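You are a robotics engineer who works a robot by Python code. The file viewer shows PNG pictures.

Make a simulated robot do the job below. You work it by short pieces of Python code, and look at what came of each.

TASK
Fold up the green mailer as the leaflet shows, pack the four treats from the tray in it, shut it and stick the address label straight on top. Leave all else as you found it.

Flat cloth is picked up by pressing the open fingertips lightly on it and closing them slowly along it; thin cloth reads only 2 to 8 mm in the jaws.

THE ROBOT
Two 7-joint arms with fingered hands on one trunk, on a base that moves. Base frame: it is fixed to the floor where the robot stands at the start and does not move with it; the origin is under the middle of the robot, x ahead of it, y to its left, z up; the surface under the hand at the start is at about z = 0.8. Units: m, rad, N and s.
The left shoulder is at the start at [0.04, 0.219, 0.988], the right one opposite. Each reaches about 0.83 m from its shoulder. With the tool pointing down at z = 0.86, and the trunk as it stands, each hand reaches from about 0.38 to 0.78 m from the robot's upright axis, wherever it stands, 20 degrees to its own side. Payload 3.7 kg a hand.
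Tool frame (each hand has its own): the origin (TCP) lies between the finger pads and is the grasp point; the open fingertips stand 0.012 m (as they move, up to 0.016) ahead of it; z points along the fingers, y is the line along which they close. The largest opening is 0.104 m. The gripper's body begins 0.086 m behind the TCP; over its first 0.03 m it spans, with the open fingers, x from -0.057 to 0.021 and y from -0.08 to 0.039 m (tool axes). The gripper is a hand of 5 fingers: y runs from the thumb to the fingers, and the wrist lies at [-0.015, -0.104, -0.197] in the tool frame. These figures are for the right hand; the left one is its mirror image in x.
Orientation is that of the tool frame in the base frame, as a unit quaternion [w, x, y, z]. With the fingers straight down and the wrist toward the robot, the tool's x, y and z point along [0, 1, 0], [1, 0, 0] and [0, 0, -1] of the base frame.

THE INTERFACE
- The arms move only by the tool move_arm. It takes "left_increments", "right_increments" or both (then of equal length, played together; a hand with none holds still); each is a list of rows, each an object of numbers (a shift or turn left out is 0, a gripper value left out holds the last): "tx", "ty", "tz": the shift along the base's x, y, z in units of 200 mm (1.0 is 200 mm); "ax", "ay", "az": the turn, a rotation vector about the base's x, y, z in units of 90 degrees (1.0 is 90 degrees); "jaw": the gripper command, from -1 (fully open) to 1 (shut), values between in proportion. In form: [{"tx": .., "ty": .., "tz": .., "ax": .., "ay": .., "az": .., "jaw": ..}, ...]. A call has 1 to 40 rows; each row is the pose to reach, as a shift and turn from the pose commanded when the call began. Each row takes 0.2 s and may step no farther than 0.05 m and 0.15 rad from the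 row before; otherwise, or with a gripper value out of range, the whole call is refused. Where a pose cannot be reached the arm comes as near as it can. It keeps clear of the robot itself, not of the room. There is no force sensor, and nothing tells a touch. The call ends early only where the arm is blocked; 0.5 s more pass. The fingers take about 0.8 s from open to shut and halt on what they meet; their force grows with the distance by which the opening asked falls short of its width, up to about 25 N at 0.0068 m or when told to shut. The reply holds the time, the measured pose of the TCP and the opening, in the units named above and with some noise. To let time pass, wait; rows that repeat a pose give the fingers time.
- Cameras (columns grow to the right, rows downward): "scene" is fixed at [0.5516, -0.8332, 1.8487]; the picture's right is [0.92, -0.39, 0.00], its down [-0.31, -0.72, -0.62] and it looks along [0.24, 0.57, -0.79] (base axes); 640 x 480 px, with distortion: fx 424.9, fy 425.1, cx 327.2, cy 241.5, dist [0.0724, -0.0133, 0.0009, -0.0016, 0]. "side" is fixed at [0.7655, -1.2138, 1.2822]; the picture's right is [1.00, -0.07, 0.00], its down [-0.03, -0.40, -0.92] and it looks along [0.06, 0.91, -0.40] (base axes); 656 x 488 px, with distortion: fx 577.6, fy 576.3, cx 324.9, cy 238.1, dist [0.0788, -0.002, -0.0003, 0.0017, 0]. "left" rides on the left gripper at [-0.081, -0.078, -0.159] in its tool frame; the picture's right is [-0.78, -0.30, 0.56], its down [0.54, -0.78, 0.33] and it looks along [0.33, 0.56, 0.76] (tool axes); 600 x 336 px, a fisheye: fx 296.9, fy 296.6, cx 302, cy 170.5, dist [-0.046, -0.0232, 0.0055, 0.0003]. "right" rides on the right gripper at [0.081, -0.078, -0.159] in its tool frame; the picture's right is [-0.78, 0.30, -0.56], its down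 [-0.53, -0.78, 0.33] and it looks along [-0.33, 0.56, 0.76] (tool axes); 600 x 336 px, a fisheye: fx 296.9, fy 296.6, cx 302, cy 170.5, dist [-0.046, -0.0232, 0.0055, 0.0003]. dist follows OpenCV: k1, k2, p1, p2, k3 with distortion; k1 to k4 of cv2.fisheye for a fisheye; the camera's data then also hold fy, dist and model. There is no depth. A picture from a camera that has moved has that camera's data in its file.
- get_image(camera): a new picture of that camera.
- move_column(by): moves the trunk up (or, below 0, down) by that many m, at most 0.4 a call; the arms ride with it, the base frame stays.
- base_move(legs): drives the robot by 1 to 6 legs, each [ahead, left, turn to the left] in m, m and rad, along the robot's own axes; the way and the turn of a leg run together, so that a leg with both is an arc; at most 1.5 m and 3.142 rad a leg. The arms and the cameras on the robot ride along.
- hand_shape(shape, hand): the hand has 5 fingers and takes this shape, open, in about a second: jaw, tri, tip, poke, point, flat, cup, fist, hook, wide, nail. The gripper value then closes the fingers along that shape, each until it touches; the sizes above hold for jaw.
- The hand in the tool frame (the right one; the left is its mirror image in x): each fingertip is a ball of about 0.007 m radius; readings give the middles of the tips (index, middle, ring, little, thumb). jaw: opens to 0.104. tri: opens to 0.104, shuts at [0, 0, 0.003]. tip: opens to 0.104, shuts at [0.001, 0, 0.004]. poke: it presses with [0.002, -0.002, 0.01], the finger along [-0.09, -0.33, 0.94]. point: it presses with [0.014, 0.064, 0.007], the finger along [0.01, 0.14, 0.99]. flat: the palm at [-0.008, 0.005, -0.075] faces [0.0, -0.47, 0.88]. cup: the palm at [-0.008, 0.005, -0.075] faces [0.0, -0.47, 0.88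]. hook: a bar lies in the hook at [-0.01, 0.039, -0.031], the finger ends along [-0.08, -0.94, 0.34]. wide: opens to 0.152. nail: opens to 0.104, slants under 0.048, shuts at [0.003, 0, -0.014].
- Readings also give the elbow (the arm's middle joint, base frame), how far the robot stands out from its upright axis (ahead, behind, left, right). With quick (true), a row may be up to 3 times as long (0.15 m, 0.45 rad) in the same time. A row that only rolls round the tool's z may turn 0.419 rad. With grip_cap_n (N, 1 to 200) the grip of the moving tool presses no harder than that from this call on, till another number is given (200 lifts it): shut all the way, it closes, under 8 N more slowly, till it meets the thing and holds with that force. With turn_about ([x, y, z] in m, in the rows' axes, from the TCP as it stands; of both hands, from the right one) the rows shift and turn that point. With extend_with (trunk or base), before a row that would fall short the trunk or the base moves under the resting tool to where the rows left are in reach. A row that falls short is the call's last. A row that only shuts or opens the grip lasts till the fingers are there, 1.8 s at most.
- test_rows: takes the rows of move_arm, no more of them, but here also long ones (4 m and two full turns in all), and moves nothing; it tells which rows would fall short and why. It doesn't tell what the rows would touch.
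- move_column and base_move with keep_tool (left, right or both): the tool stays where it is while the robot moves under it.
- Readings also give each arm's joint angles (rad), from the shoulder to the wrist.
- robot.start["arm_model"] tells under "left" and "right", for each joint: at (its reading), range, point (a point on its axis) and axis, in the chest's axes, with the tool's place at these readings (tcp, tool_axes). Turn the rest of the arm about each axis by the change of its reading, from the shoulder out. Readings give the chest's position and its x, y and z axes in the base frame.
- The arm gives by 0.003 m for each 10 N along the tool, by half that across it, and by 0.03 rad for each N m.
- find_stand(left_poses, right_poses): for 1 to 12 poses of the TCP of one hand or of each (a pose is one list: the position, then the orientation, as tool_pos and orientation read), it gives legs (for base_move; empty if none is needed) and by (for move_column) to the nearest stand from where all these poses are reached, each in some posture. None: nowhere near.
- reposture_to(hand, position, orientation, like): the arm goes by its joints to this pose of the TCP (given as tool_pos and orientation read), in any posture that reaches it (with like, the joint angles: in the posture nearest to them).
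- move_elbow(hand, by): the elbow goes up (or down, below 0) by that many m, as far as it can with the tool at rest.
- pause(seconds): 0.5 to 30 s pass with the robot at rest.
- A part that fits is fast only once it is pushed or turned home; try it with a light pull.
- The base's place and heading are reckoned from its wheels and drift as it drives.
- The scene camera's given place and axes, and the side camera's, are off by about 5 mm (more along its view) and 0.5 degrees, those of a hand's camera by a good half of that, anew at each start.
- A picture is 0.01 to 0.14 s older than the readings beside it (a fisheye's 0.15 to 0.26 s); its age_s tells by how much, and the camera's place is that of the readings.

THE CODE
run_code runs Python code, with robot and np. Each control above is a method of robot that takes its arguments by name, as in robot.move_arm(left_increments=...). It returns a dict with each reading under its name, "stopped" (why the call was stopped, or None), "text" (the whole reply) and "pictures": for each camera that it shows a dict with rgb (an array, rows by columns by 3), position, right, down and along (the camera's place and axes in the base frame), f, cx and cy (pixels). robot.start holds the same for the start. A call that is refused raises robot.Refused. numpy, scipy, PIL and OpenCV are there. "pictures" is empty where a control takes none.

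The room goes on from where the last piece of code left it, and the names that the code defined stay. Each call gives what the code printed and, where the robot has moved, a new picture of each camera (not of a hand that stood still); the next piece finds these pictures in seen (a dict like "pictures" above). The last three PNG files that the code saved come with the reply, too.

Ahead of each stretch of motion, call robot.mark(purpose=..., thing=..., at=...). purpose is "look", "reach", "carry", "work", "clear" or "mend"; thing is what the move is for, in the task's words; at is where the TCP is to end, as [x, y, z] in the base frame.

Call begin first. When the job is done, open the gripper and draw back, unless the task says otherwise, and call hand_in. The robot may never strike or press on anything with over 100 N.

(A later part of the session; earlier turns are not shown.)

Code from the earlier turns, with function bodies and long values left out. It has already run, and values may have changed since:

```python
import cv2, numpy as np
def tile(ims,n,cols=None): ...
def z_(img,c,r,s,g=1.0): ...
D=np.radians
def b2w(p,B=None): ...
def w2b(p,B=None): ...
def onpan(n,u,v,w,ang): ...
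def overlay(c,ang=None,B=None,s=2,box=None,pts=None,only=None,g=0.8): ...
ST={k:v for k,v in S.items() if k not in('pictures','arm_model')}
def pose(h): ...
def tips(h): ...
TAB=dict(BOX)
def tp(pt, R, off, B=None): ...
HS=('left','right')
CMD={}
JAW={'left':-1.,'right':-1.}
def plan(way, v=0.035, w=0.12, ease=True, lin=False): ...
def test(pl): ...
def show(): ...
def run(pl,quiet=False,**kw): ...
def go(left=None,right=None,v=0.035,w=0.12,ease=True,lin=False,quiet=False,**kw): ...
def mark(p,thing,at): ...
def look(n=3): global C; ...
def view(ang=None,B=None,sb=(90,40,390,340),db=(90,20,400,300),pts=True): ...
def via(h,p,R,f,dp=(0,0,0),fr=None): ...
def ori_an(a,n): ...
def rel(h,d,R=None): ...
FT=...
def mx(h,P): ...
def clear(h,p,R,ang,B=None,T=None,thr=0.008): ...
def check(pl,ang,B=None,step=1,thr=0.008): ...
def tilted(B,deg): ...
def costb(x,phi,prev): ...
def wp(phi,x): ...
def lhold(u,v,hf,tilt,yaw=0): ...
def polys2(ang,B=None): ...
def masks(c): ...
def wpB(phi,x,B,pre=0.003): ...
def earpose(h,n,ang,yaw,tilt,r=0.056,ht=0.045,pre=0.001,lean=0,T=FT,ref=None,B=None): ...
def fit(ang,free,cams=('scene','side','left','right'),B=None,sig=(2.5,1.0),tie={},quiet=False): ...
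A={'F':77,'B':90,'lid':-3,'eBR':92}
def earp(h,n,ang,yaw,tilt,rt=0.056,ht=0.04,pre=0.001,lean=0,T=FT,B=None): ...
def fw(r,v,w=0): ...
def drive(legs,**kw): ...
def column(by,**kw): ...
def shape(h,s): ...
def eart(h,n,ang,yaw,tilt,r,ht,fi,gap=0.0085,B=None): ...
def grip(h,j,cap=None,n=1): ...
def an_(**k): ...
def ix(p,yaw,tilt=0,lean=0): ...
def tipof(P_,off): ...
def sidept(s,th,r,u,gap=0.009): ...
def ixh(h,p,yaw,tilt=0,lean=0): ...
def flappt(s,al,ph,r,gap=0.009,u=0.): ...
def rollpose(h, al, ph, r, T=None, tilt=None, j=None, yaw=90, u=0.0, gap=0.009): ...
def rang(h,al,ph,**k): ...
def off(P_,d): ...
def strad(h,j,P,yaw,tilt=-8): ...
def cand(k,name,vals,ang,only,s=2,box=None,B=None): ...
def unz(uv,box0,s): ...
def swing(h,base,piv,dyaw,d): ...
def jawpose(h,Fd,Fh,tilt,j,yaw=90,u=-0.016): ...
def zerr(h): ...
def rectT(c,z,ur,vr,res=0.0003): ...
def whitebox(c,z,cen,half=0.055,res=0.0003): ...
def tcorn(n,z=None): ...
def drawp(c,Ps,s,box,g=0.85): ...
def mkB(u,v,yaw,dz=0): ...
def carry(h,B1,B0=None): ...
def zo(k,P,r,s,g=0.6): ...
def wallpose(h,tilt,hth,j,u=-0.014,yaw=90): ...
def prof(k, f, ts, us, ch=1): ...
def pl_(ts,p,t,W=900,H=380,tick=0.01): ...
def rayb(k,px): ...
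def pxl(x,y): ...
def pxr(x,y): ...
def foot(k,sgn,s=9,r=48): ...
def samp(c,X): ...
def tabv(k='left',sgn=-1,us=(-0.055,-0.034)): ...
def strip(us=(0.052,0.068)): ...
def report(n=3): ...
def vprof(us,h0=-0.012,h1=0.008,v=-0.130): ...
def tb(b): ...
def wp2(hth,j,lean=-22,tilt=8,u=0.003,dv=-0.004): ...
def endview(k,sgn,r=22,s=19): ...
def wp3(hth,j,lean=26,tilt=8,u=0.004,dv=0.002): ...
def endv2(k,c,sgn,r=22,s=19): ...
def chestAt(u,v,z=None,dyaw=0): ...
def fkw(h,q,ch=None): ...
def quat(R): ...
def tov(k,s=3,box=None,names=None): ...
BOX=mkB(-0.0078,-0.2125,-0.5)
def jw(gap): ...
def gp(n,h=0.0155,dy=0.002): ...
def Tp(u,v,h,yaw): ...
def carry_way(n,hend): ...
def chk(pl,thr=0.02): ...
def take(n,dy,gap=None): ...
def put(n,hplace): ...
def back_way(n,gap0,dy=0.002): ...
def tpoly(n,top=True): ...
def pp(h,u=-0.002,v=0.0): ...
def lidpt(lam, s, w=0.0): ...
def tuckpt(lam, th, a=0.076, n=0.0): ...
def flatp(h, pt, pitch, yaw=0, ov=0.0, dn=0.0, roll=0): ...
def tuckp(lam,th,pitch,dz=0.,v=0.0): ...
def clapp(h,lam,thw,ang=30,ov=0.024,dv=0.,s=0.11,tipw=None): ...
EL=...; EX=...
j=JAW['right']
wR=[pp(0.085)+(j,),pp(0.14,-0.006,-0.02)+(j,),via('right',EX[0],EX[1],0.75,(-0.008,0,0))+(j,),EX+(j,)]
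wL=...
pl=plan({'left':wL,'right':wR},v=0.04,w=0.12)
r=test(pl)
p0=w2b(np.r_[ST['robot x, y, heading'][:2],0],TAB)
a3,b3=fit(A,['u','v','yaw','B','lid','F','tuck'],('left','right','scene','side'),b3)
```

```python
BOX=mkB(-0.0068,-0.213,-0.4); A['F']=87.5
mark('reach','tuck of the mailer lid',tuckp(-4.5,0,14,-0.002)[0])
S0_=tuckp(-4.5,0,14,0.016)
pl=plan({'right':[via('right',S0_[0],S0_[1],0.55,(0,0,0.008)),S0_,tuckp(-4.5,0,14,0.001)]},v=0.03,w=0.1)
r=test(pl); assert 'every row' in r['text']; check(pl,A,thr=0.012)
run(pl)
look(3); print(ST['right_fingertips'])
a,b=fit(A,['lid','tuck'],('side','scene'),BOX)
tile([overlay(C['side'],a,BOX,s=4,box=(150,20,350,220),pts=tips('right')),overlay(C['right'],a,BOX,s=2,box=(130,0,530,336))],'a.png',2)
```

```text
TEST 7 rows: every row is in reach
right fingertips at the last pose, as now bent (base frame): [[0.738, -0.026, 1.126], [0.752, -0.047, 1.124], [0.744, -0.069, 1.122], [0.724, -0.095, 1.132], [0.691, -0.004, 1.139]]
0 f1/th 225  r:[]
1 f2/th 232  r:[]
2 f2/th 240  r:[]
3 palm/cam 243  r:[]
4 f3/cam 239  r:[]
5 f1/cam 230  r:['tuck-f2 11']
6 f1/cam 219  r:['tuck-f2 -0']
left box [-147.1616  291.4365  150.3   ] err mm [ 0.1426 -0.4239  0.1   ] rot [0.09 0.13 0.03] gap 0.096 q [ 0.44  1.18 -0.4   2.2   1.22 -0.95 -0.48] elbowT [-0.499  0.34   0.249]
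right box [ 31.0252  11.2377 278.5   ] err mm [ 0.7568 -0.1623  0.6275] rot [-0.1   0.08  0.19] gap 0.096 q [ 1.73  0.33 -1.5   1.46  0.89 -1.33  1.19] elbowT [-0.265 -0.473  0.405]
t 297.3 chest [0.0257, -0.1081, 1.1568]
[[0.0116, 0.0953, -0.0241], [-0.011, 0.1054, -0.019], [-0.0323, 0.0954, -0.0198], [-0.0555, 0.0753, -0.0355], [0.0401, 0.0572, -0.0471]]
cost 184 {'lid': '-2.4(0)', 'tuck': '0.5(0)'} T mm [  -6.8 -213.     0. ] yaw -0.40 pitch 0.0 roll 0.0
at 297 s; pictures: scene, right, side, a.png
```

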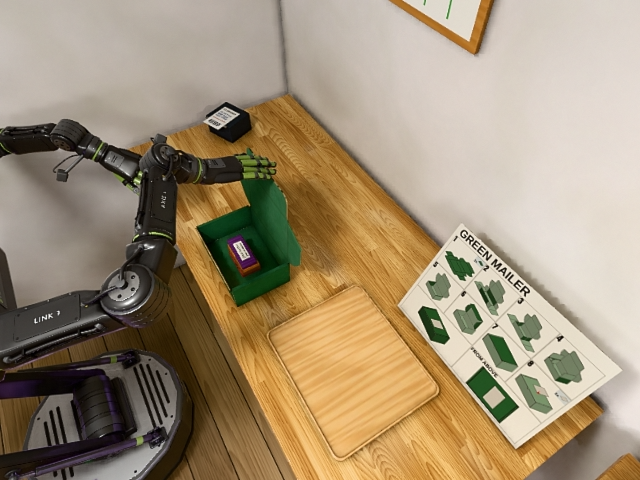

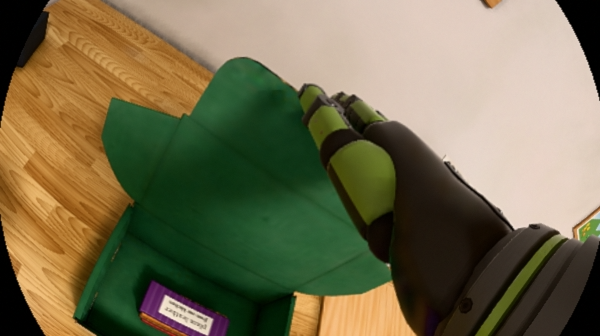

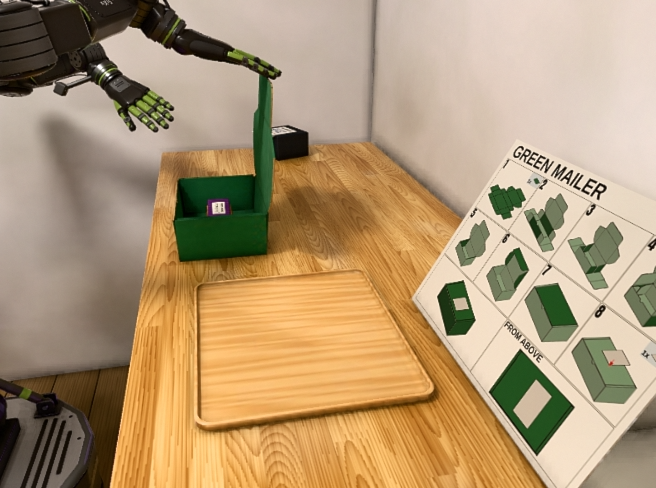

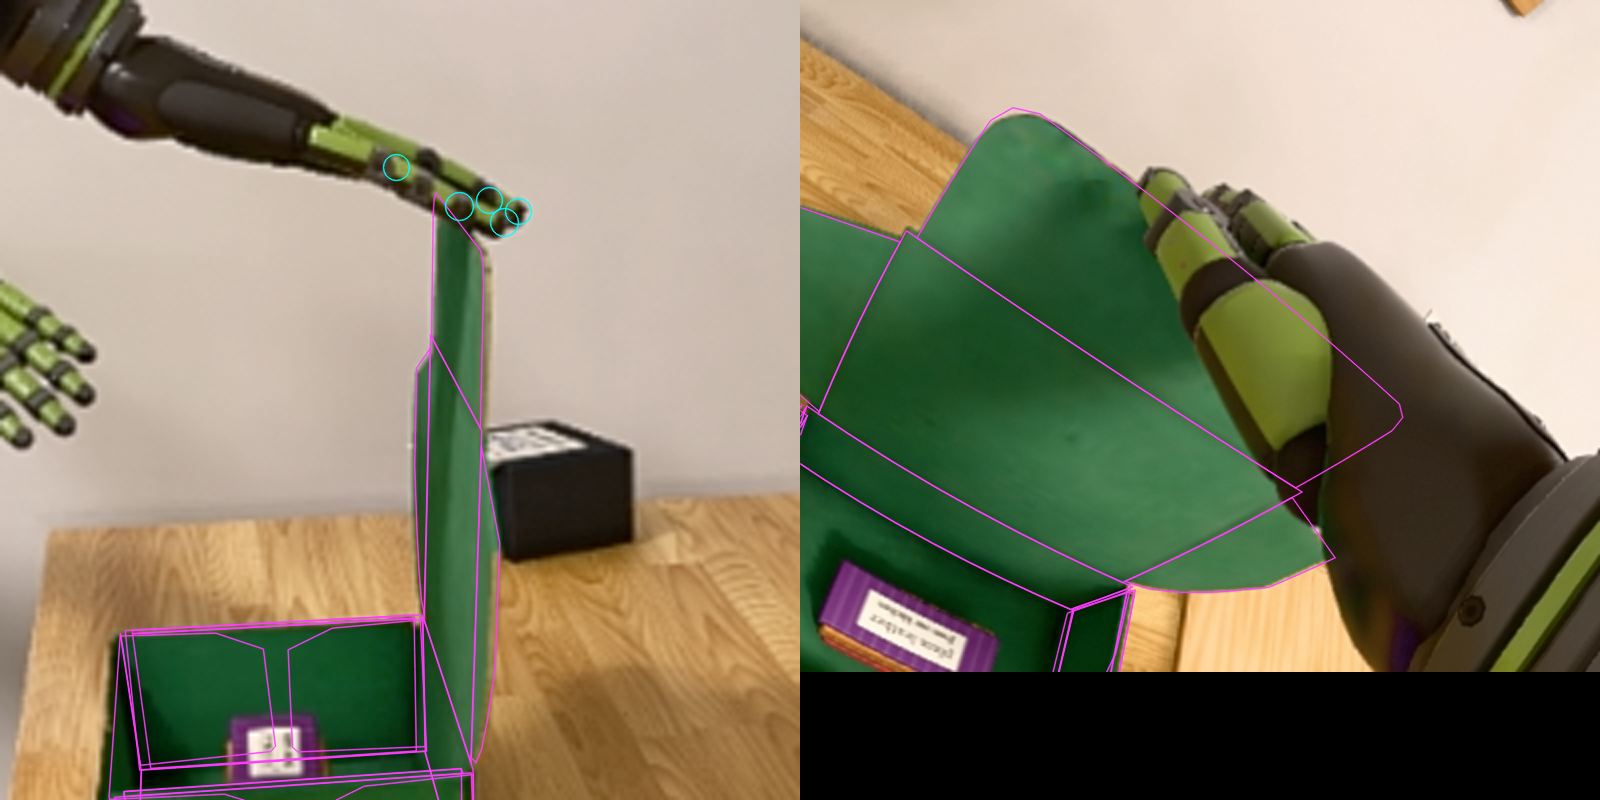

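```python
mark('work','tuck of the mailer lid',tuckp(10,102,-10)[0])
W=[tuckp(-3.5,0,14,-0.003),tuckp(1,2,14,-0.005),tuckp(6,6,13,-0.006),tuckp(8.5,16,11,-0.007),tuckp(9,30,8,-0.008)]
go(right=W,v=0.014,w=0.06)
look(3); print(ST['right_fingertips'])
a,b=fit(an_(lid=10,tuck=25),['lid','tuck','u'],('side','scene','right'),BOX)
tile([overlay(C['side'],a,b,s=4,box=(130,40,330,270),pts=tips('right')),overlay(C['right'],a,b,s=2,box=(130,0,530,336))],'a.png',2)
```

```text
left box [-147.742   291.6187  150.1   ] err mm [-0.4377 -0.2417 -0.1   ] rot [-0.03 -0.02  0.14] gap 0.096 q [ 0.44  1.18 -0.4   2.19  1.22 -0.95 -0.48] elbowT [-0.495  0.341  0.248]
right box [-58.2699  11.7177 248.9   ] err mm [-1.9876  0.3177  5.4427] rot [ 0.08 -1.57  0.3 ] gap 0.0003 q [ 1.7   0.45 -1.58  1.94  0.67 -1.51  1.54] elbowT [-0.274 -0.508  0.394]
t 299.3 chest [0.0241, -0.1078, 1.157]
[[0.0119, 0.0984, -0.0266], [-0.0106, 0.1075, -0.0201], [-0.033, 0.0991, -0.0243], [-0.0555, 0.0753, -0.0355], [0.0401, 0.0572, -0.0471]]
cost 245 {'lid': '18.3(0)', 'tuck': '0.6(0)'} T mm [ -12.4 -213.     0. ] yaw -0.40 pitch 0.0 roll 0.0
at 299 s; pictures: scene, right, side, a.png
```

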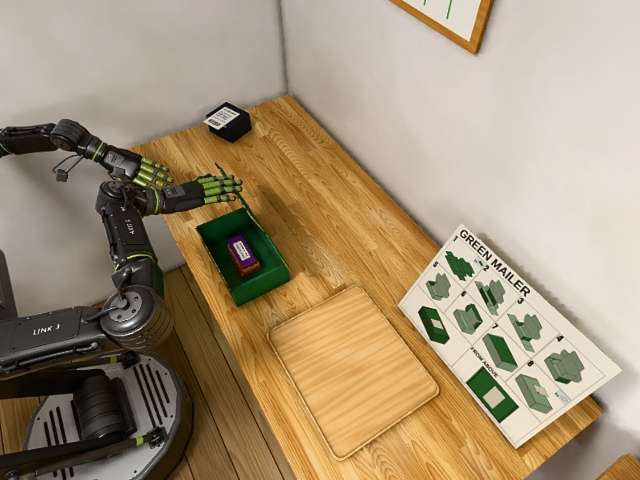

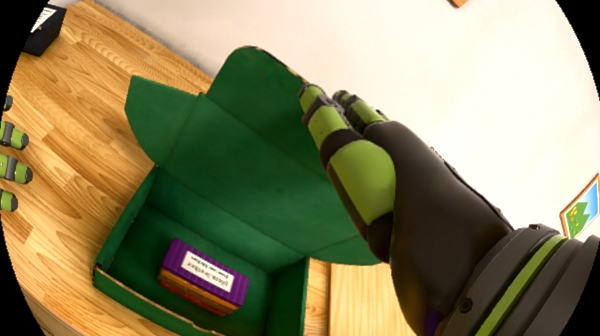

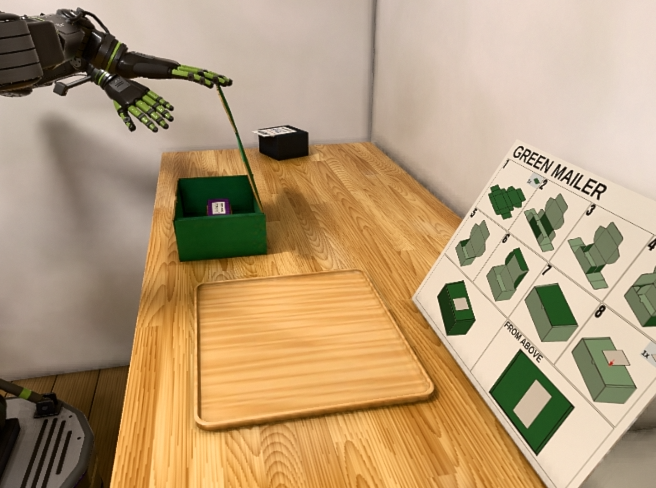

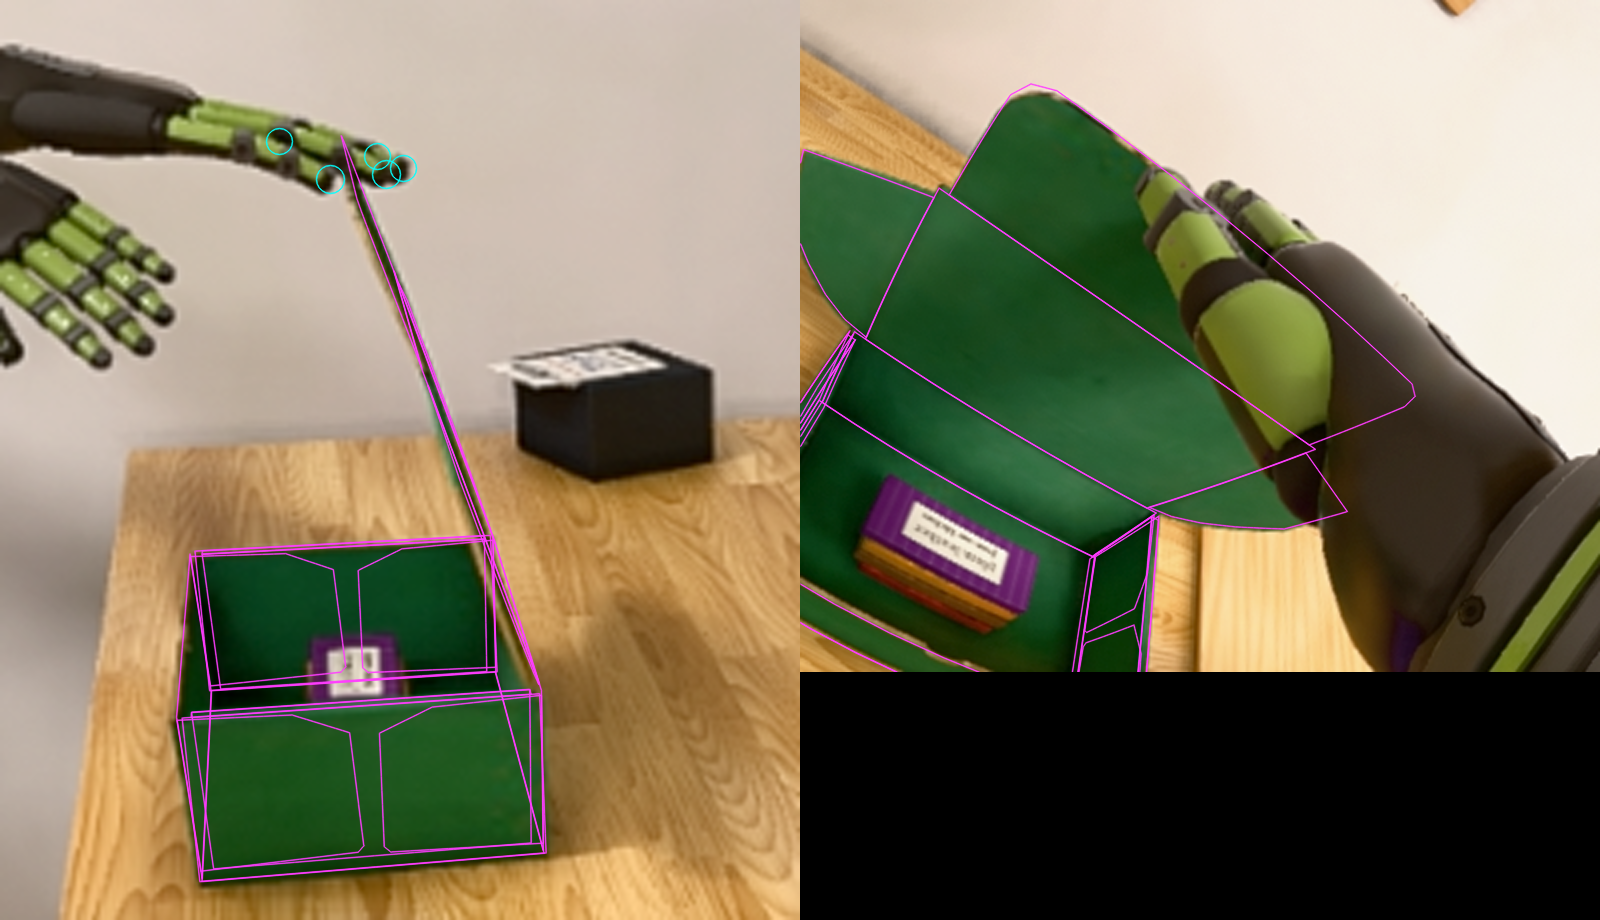

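```python
AN,BN=a,b
def pokeL(d,s=0.128,v=0.07):
    P_=b2w(onpan('lid',165+s*1000,v*1000,8.5,AN),BN); q=w2b(P_)
    f=np.array([np.cos(D(28)),-np.sin(D(28)),0]); n=np.array([-np.sin(D(28)),-np.cos(D(28)),0])
    return tp(q+d*f,ori_an(f,n),mx('left',FT[1]))
print(w2b(b2w(onpan('lid',293,70,8.5,AN),BN)))
P0=pokeL(-0.03); P1=pokeL(0.001)
pl=plan({'left':[via('left',P0[0],P0[1],0.55,(0,0,0.0),0.65),P0,P1]},v=0.03,w=0.12); r=test(pl); print(len(pl['left']),r['text'][:60]); check(pl,AN,BN,thr=0.012)
assert 'every row' in r['text']
mark('reach','lid of the mailer, under the tuck',P1[0])
run(pl)
look(3); print(ST['left_fingertips'],ST['right_fingertips'])
a,b=fit(AN,['lid','tuck','u'],('side','scene','right'),BN)
tile([overlay(C['side'],a,b,s=4,box=(130,40,330,270),pts=np.r_[tips('right'),tips('left')]),overlay(C['right'],a,b,s=2,box=(30,0,430,336))],'a.png',2)
```

```text
[0.0325 0.07   0.204 ]
TEST 20 rows: every row is in reach
left fingertips at the last pose, as now bent (base frame): [[0.637, 0.013, 1.028], [0.648, 0.008, 1.007], [0.639, 0.012, 0.984], [0.615, 0.021, 0.962], [0.594, 0.029, 1.057]]
20 every row is in reach
left fingertips at the last pose, as n
0 f0/cam 184  l:[]
1 f0/cam 178  l:[]
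2 th/cam 169  l:[]
3 th/cam 160  l:[]
4 th/cam 153  l:[]
5 th/cam 147  l:[]
6 th/cam 142  l:[]
7 f0/th 135  l:[]
8 f0/th 128  l:[]
9 f0/th 121  l:[]
10 f0/th 115  l:[]
11 f0/th 110  l:[]
12 f0/th 103  l:[]
13 f0/th 96  l:[]
14 f0/th 88  l:[]
15 f0/th 80  l:[]
16 f0/th 75  l:[]
17 th/th 70  l:[]
18 th/th 59  l:[]
19 th/th 54  l:['lid-f1 -1', 'tuck-f0 5']
left box [-74.5574  49.7419 215.3   ] err mm [-1.6796 -0.8915 -0.1495] rot [ 0.05 -0.06 -0.22] gap 0.096 q [ 0.46  0.45 -0.49  1.78  1.41 -0.52  0.86] elbowT [-0.425  0.179  0.106]
right box [-57.745   11.1394 247.5   ] err mm [-1.4626 -0.2606  4.0427] rot [ 0.13 -1.4   0.06] gap 0.0958 q [ 1.7   0.45 -1.58  1.94  0.67 -1.51  1.54] elbowT [-0.274 -0.506  0.392]
t 304.5 chest [0.0248, -0.109, 1.1575]
[[-0.0107, 0.0961, -0.0246], [0.0096, 0.105, -0.0193], [0.0332, 0.0985, -0.0234], [0.0554, 0.0758, -0.0359], [-0.0402, 0.056, -0.0471]] [[0.0126, 0.0946, -0.0227], [-0.0108, 0.1042, -0.0169], [-0.0329, 0.0967, -0.0235], [-0.0543, 0.0777, -0.0375], [0.0401, 0.0572, -0.0471]]
cost 232 {'lid': '20.0(0)', 'tuck': '1.6(0)'} T mm [ -12.4 -213.     0. ] yaw -0.40 pitch 0.0 roll 0.0
at 305 s; pictures: scene, right, left, side, a.png
```

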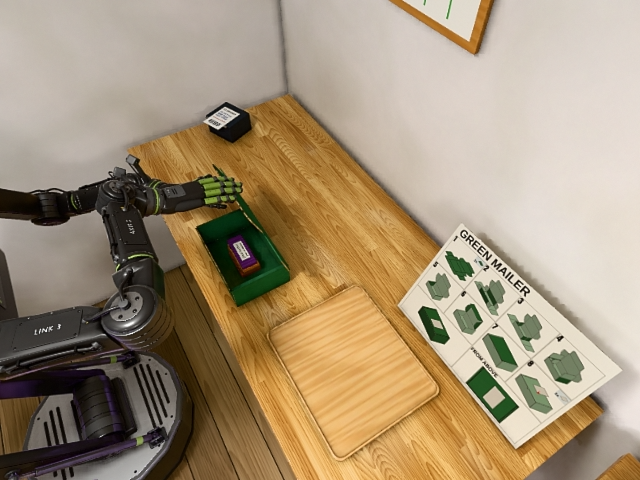

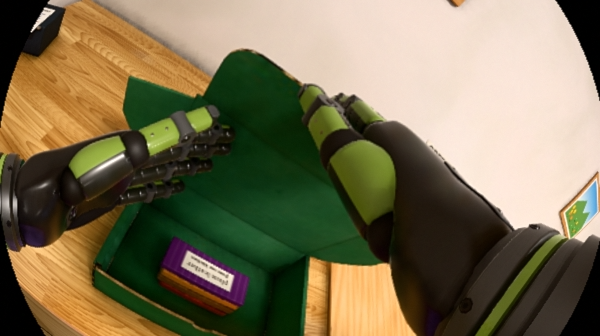

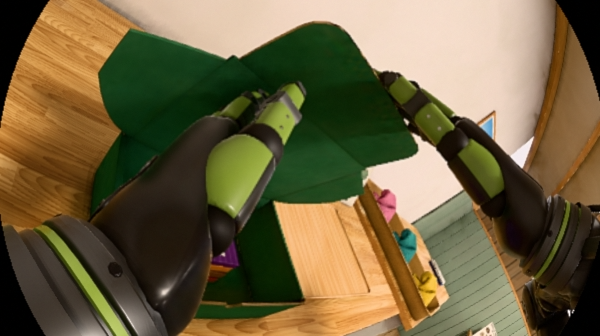

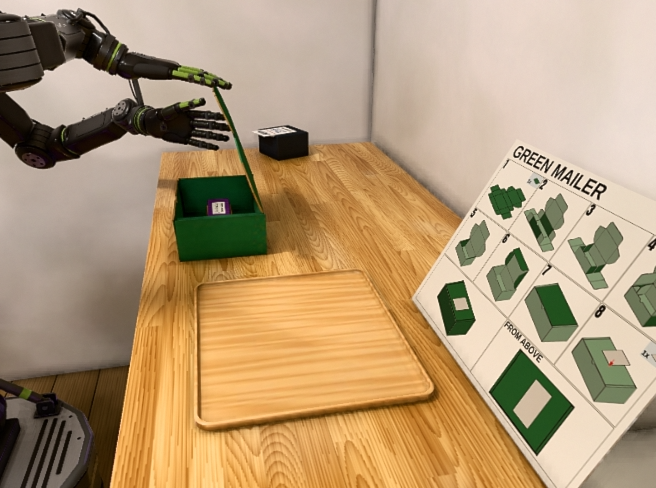

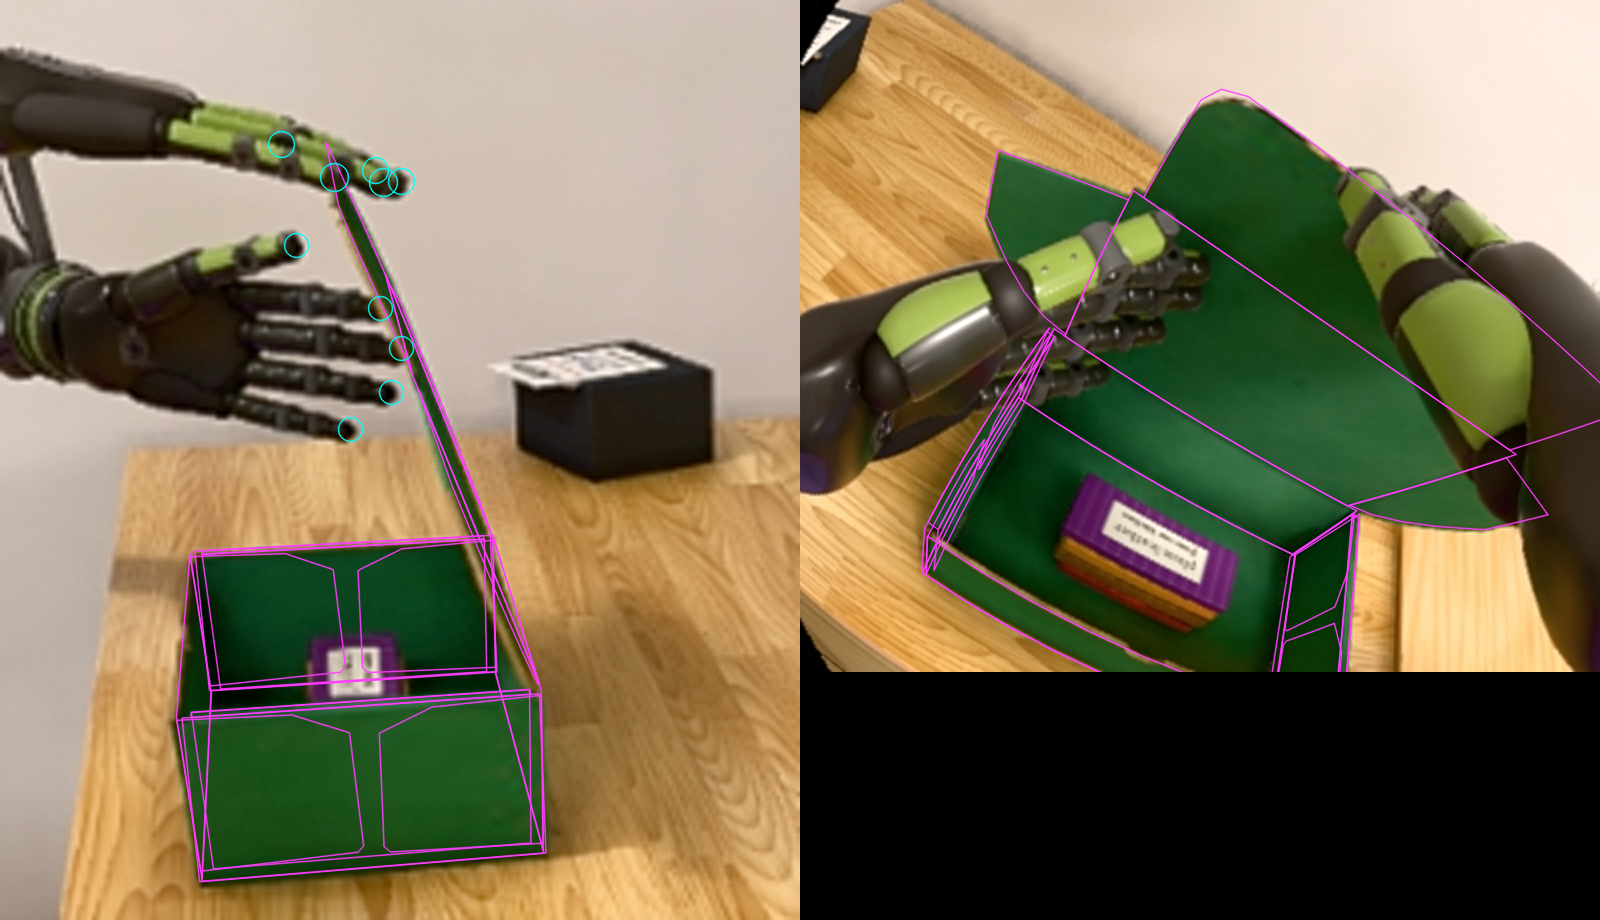

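```python
BOX=b
def pokeL(lam,s,v,d=0.001):
    q=lidpt(lam,s,0.0085); f=np.array([np.cos(D(28)),-np.sin(D(28)),0]); n=np.array([-np.sin(D(28)),-np.cos(D(28)),0])
    return tp(np.array([q[0],v,q[1]])+d*f,ori_an(f,n),mx('left',FT[1]))
def tuckp(lam,th,pitch,dz=0.,ov=0.026,v=0.0):
    q=tuckpt(lam,th); return flatp('right',[q[0],v,q[1]+dz],pitch,0,ov,0.008)
print(w2b(CMD['right'][0]),w2b(tuckp(18.5,1.5,8,-0.014,0.036)[0]),w2b(CMD['left'][0]),w2b(pokeL(18,0.128,0.07)[0]))
WR=[tuckp(17,12,8,-0.016,0.032),tuckp(16,26,6,-0.017,0.029),tuckp(15,42,2,-0.016,0.027)]
WL=[pokeL(16.5,0.126,0.08),pokeL(15.5,0.12,0.092),pokeL(14.5,0.114,0.10)]
mark('work','tuck of the mailer lid',tuckp(10,102,-10)[0])
go(left=WL,right=WR,v=0.012,w=0.06)
look(3); print(ST['left_fingertips'],ST['right_fingertips'])
a,b=fit(an_(lid=16,tuck=35),['lid','tuck','u'],('side','scene','right','left'),BOX)
tile([overlay(C['side'],a,b,s=4,box=(130,40,330,270),pts=np.r_[tips('right'),tips('left')]),overlay(C['right'],a,b,s=2,box=(30,0,430,336))],'a.png',2)
```

```text
[-0.0507  0.0114  0.2435] [-0.0503  0.0114  0.2421] [-0.0672  0.0506  0.2154] [-0.0698  0.0506  0.2145]
left box [-59.4426  81.4334 202.6   ] err mm [-0.4867  0.8    -1.0406] rot [-0.05  0.06 -0.22] gap 0.096 q [ 0.45  0.48 -0.44  1.74  1.58 -0.56  0.71] elbowT [-0.429  0.188  0.103]
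right box [-82.5174  10.3454 210.1   ] err mm [-0.4958 -1.0546  2.5227] rot [ 0.36 -0.32  0.11] gap 0.0 q [ 1.64  0.45 -1.68  2.1   0.48 -1.6   1.7 ] elbowT [-0.274 -0.51   0.369]
t 306.2 chest [0.0252, -0.1084, 1.1531]
[[-0.0103, 0.0958, -0.0243], [0.0106, 0.1071, -0.0201], [0.0332, 0.0985, -0.0234], [0.0554, 0.0758, -0.0359], [-0.0402, 0.056, -0.0471]] [[0.0116, 0.0927, -0.0203], [-0.0107, 0.1054, -0.0207], [-0.0328, 0.0973, -0.0243], [-0.0558, 0.0733, -0.0342], [0.0401, 0.0572, -0.0471]]
cost 751 {'lid': '33.5(0)', 'tuck': '21.8(0)'} T mm [  15.6 -213.2    0. ] yaw -0.40 pitch 0.0 roll 0.0
at 306 s; pictures: scene, right, left, side, a.png
```

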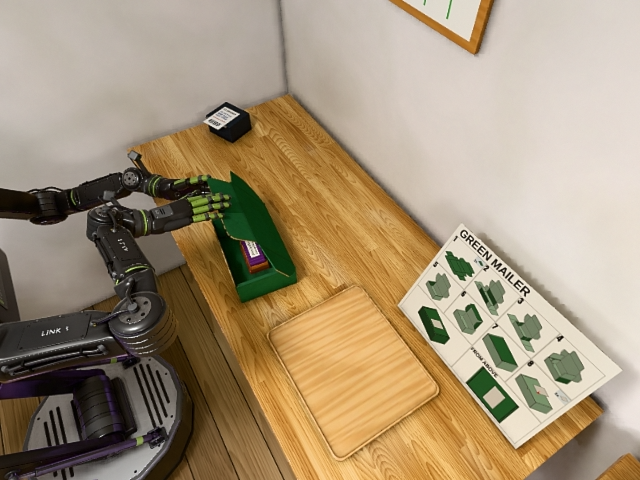

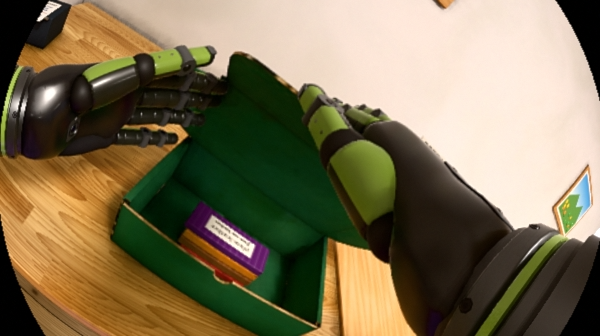

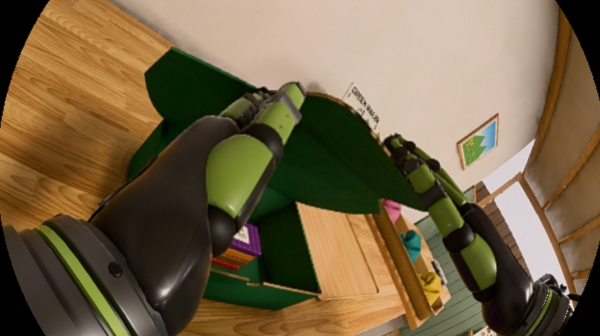

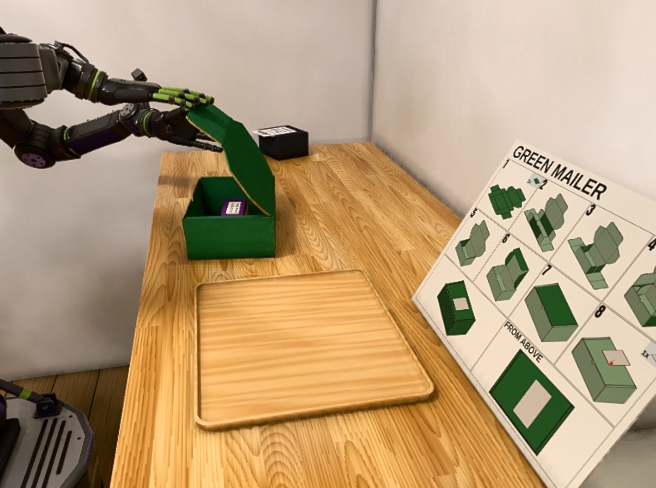

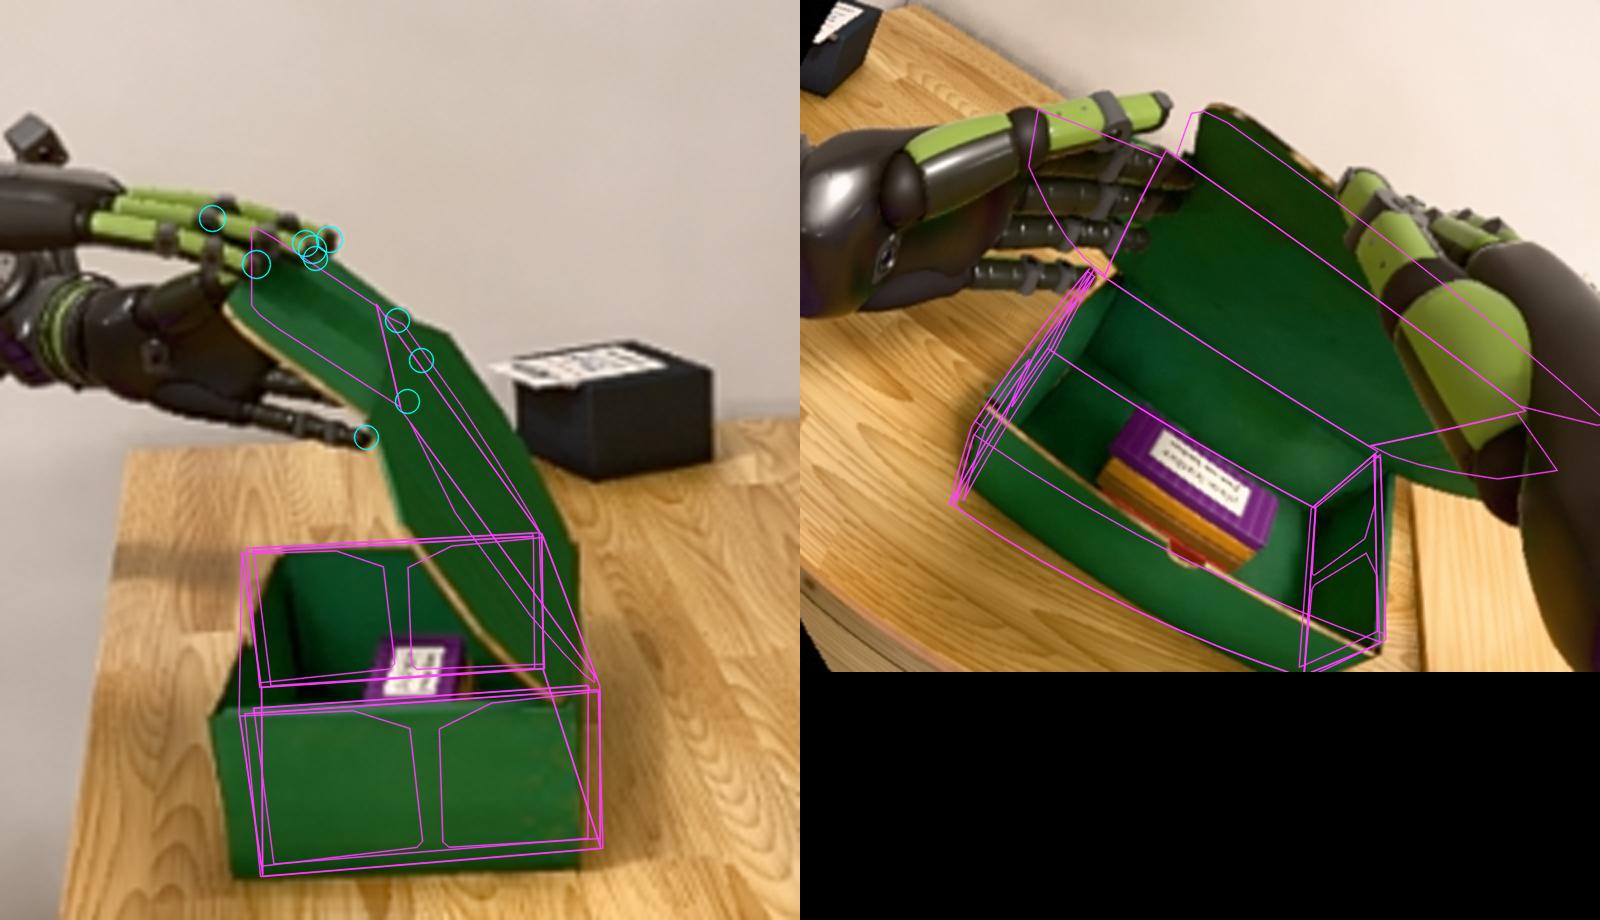

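```python
a,b=fit(a,['lid','tuck','u','v','yaw'],('side','scene','right','left'),mkB(0.016,-0.215,-8),sig=(3.5,2,1))
a,b=fit(a,['lid','tuck','u','v','yaw','pitch','wL','wR'],('side','scene','right','left'),b,sig=(1.5,1))
view(a,b)
for h in HS: print(h,(w2b(tips(h),b)*1000).round(0), clear(h,*pose(h),a,b,None,0.01))
```

```text
cost 250 {'lid': '35.3(0)', 'tuck': '17.8(0)'} T mm [  19.1 -220.9    0. ] yaw -6.92 pitch 0.0 roll 0.0
cost 248 {'lid': '34.5(0)', 'tuck': '19.4(0)', 'wL': '2.3(0)', 'wR': '-1.7(1)'} T mm [  19.8 -220.8    0. ] yaw -7.49 pitch -0.6 roll 0.0
left [[ -8. 113. 213.]
 [  4. 110. 192.]
 [ -5. 112. 169.]
 [-30. 122. 147.]
 [-50. 131. 243.]] ['lid-f0 -3', 'tuck-f0 -2', 'wL-f0 -0']
right [[-41.  24. 270.]
 [-27.   3. 276.]
 [-33. -20. 275.]
 [-56. -46. 273.]
 [-88.  47. 279.]] ['tuck-f3 3']
at 306 s; pictures: a.png, b.png
```

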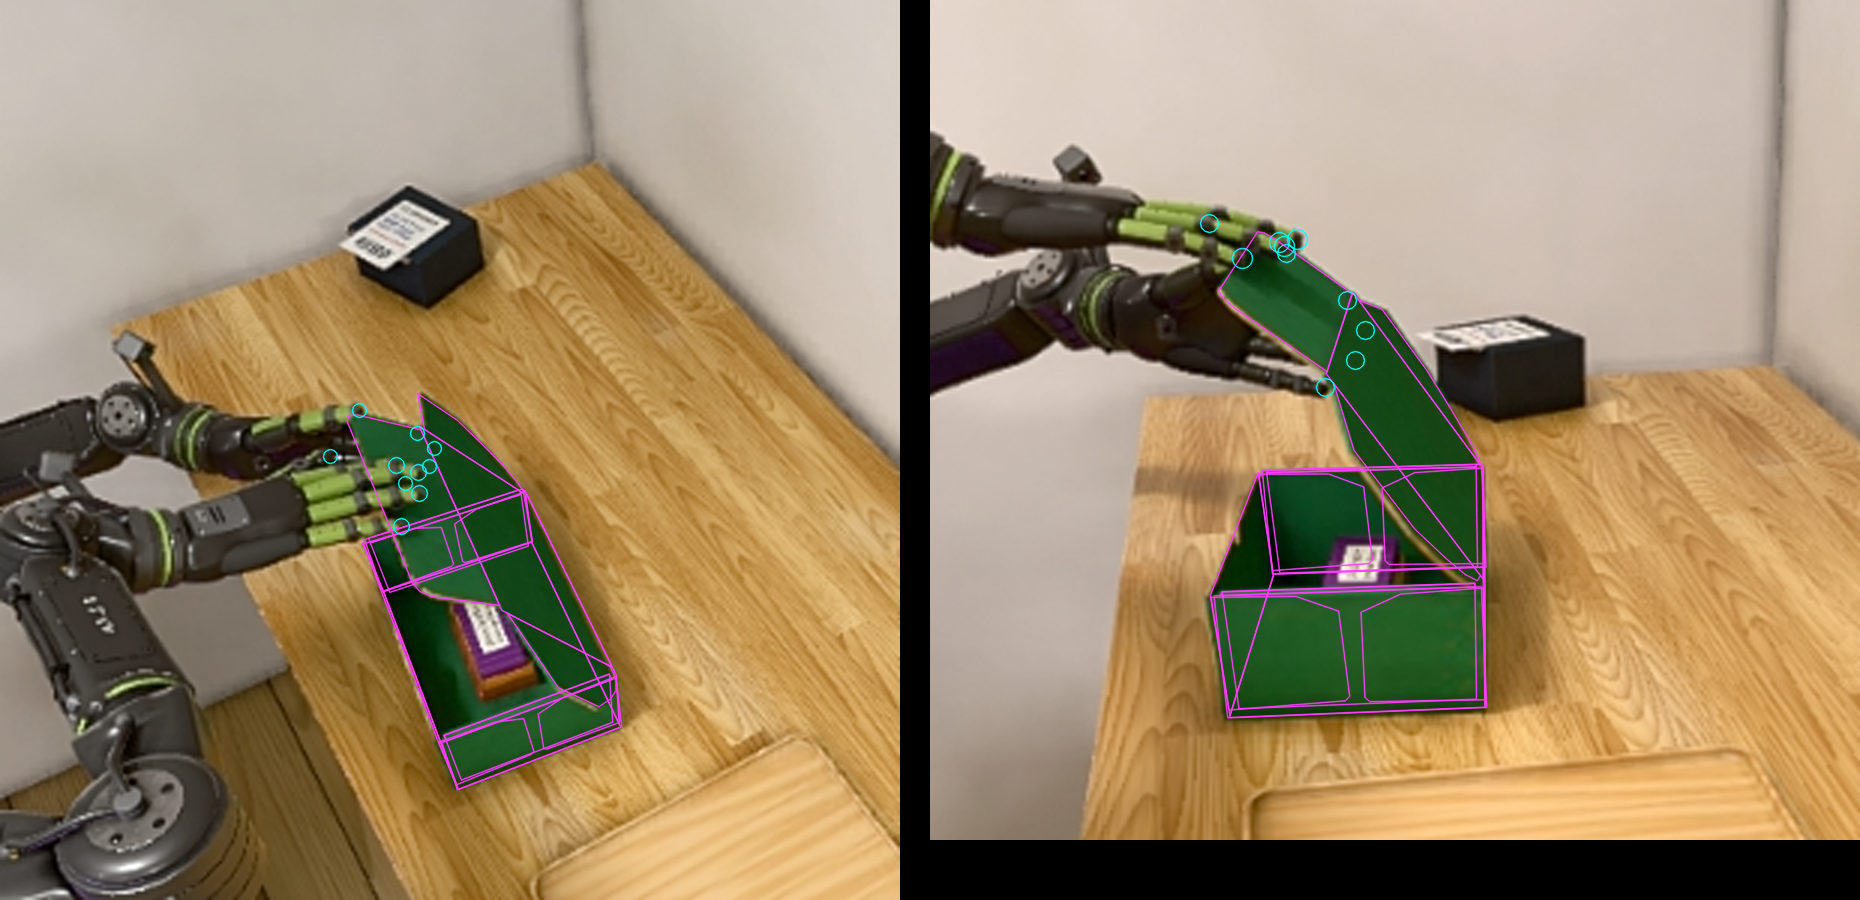

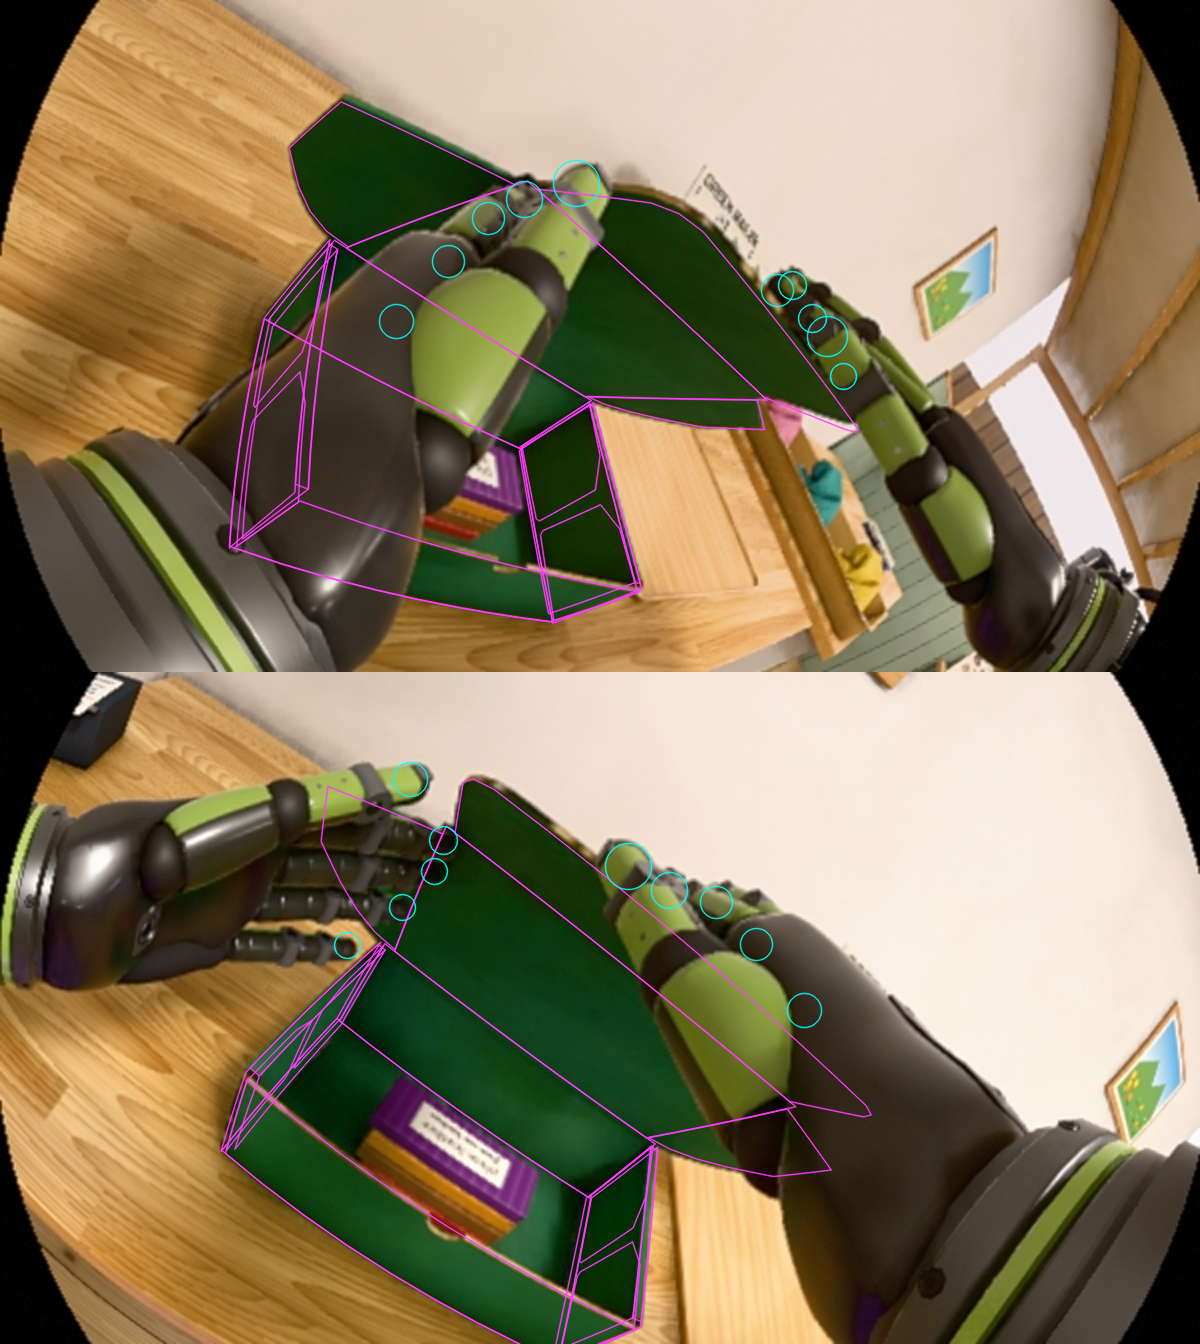

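```python
b['pitch']=0.; BOX=b; AN=a
lam=a['lid']+A['B']-90; print(lam)
def tuckp(lam,th,pitch,dz=0.,ov=0.026,v=0.0,yaw=0):
    q=tuckpt(lam,th); return flatp('right',[q[0],v,q[1]+dz],pitch,yaw,ov,0.008)
print(w2b(CMD['right'][0]),w2b(tuckp(lam,19.4,2,-0.003,0.037,-0.002,7)[0]))
WR=[tuckp(lam,30,1,-0.006,0.033,-0.002,7),tuckp(lam,42,-2,-0.007,0.028,-0.002,7),tuckp(lam,54,-6,-0.007,0.025,-0.002,7)]
WL=[rel('left',(0.0,-0.002,0.0)),rel('left',(0.0,-0.004,-0.001)),rel('left',(0.0,-0.006,-0.002))]
go(left=WL,right=WR,v=0.01,w=0.06)
look(3); print(ST['left_fingertips'],ST['right_fingertips'])
a,b=fit(dict(a,tuck=48),['lid','tuck','u','v','yaw'],('side','scene','right','left'),b,sig=(3,1.5,1))
view(a,b)
for h in HS: print(h,(w2b(tips(h),b)*1000).round(0), clear(h,*pose(h),a,b,None,0.01))
```

```text
33.029911736007435
[-0.1158  0.0048  0.2076] [-0.1153  0.0032  0.2048]
left box [-101.6892   70.5491  200.7   ] err mm [-1.0633  0.1773 -0.9406] rot [-0.44  0.61 -0.22] gap 0.096 q [ 0.45  0.47 -0.45  1.73  1.56 -0.55  0.72] elbowT [-0.427  0.185  0.103]
right box [-134.9179    3.5495  153.7   ] err mm [-0.3858  0.7705  3.0036] rot [-0.2  -0.31  0.03] gap 0.0959 q [ 1.5   0.4  -1.86  2.16  0.14 -1.71  1.86] elbowT [-0.273 -0.497  0.328]
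t 308.3 chest [0.0255, -0.108, 1.1548]
[[-0.0122, 0.0962, -0.0254], [0.0118, 0.1045, -0.0171], [0.0332, 0.0985, -0.0234], [0.0554, 0.0758, -0.0359], [-0.0402, 0.056, -0.0471]] [[0.0124, 0.0953, -0.0238], [-0.0107, 0.1054, -0.0207], [-0.0334, 0.0981, -0.0242], [-0.0539, 0.075, -0.0356], [0.0401, 0.0572, -0.0471]]
cost 129 {'lid': '48.8(0)', 'tuck': '21.7(0)'} T mm [  36.9 -240.     0. ] yaw -17.56 pitch 0.0 roll 0.0
left [[-50. 117. 212.]
 [-40. 112. 188.]
 [-48. 116. 166.]
 [-73. 121. 144.]
 [-95. 127. 240.]] ['lid-f1 -2', 'tuck-f1 -2', 'wL-f1 3']
right [[ -97.   24.  227.]
 [ -80.    5.  230.]
 [ -81.  -19.  229.]
 [-100.  -46.  226.]
 [-148.   38.  225.]] ['tuck-f3 -1']
at 308 s; pictures: scene, right, left, side, a.png, b.png
```

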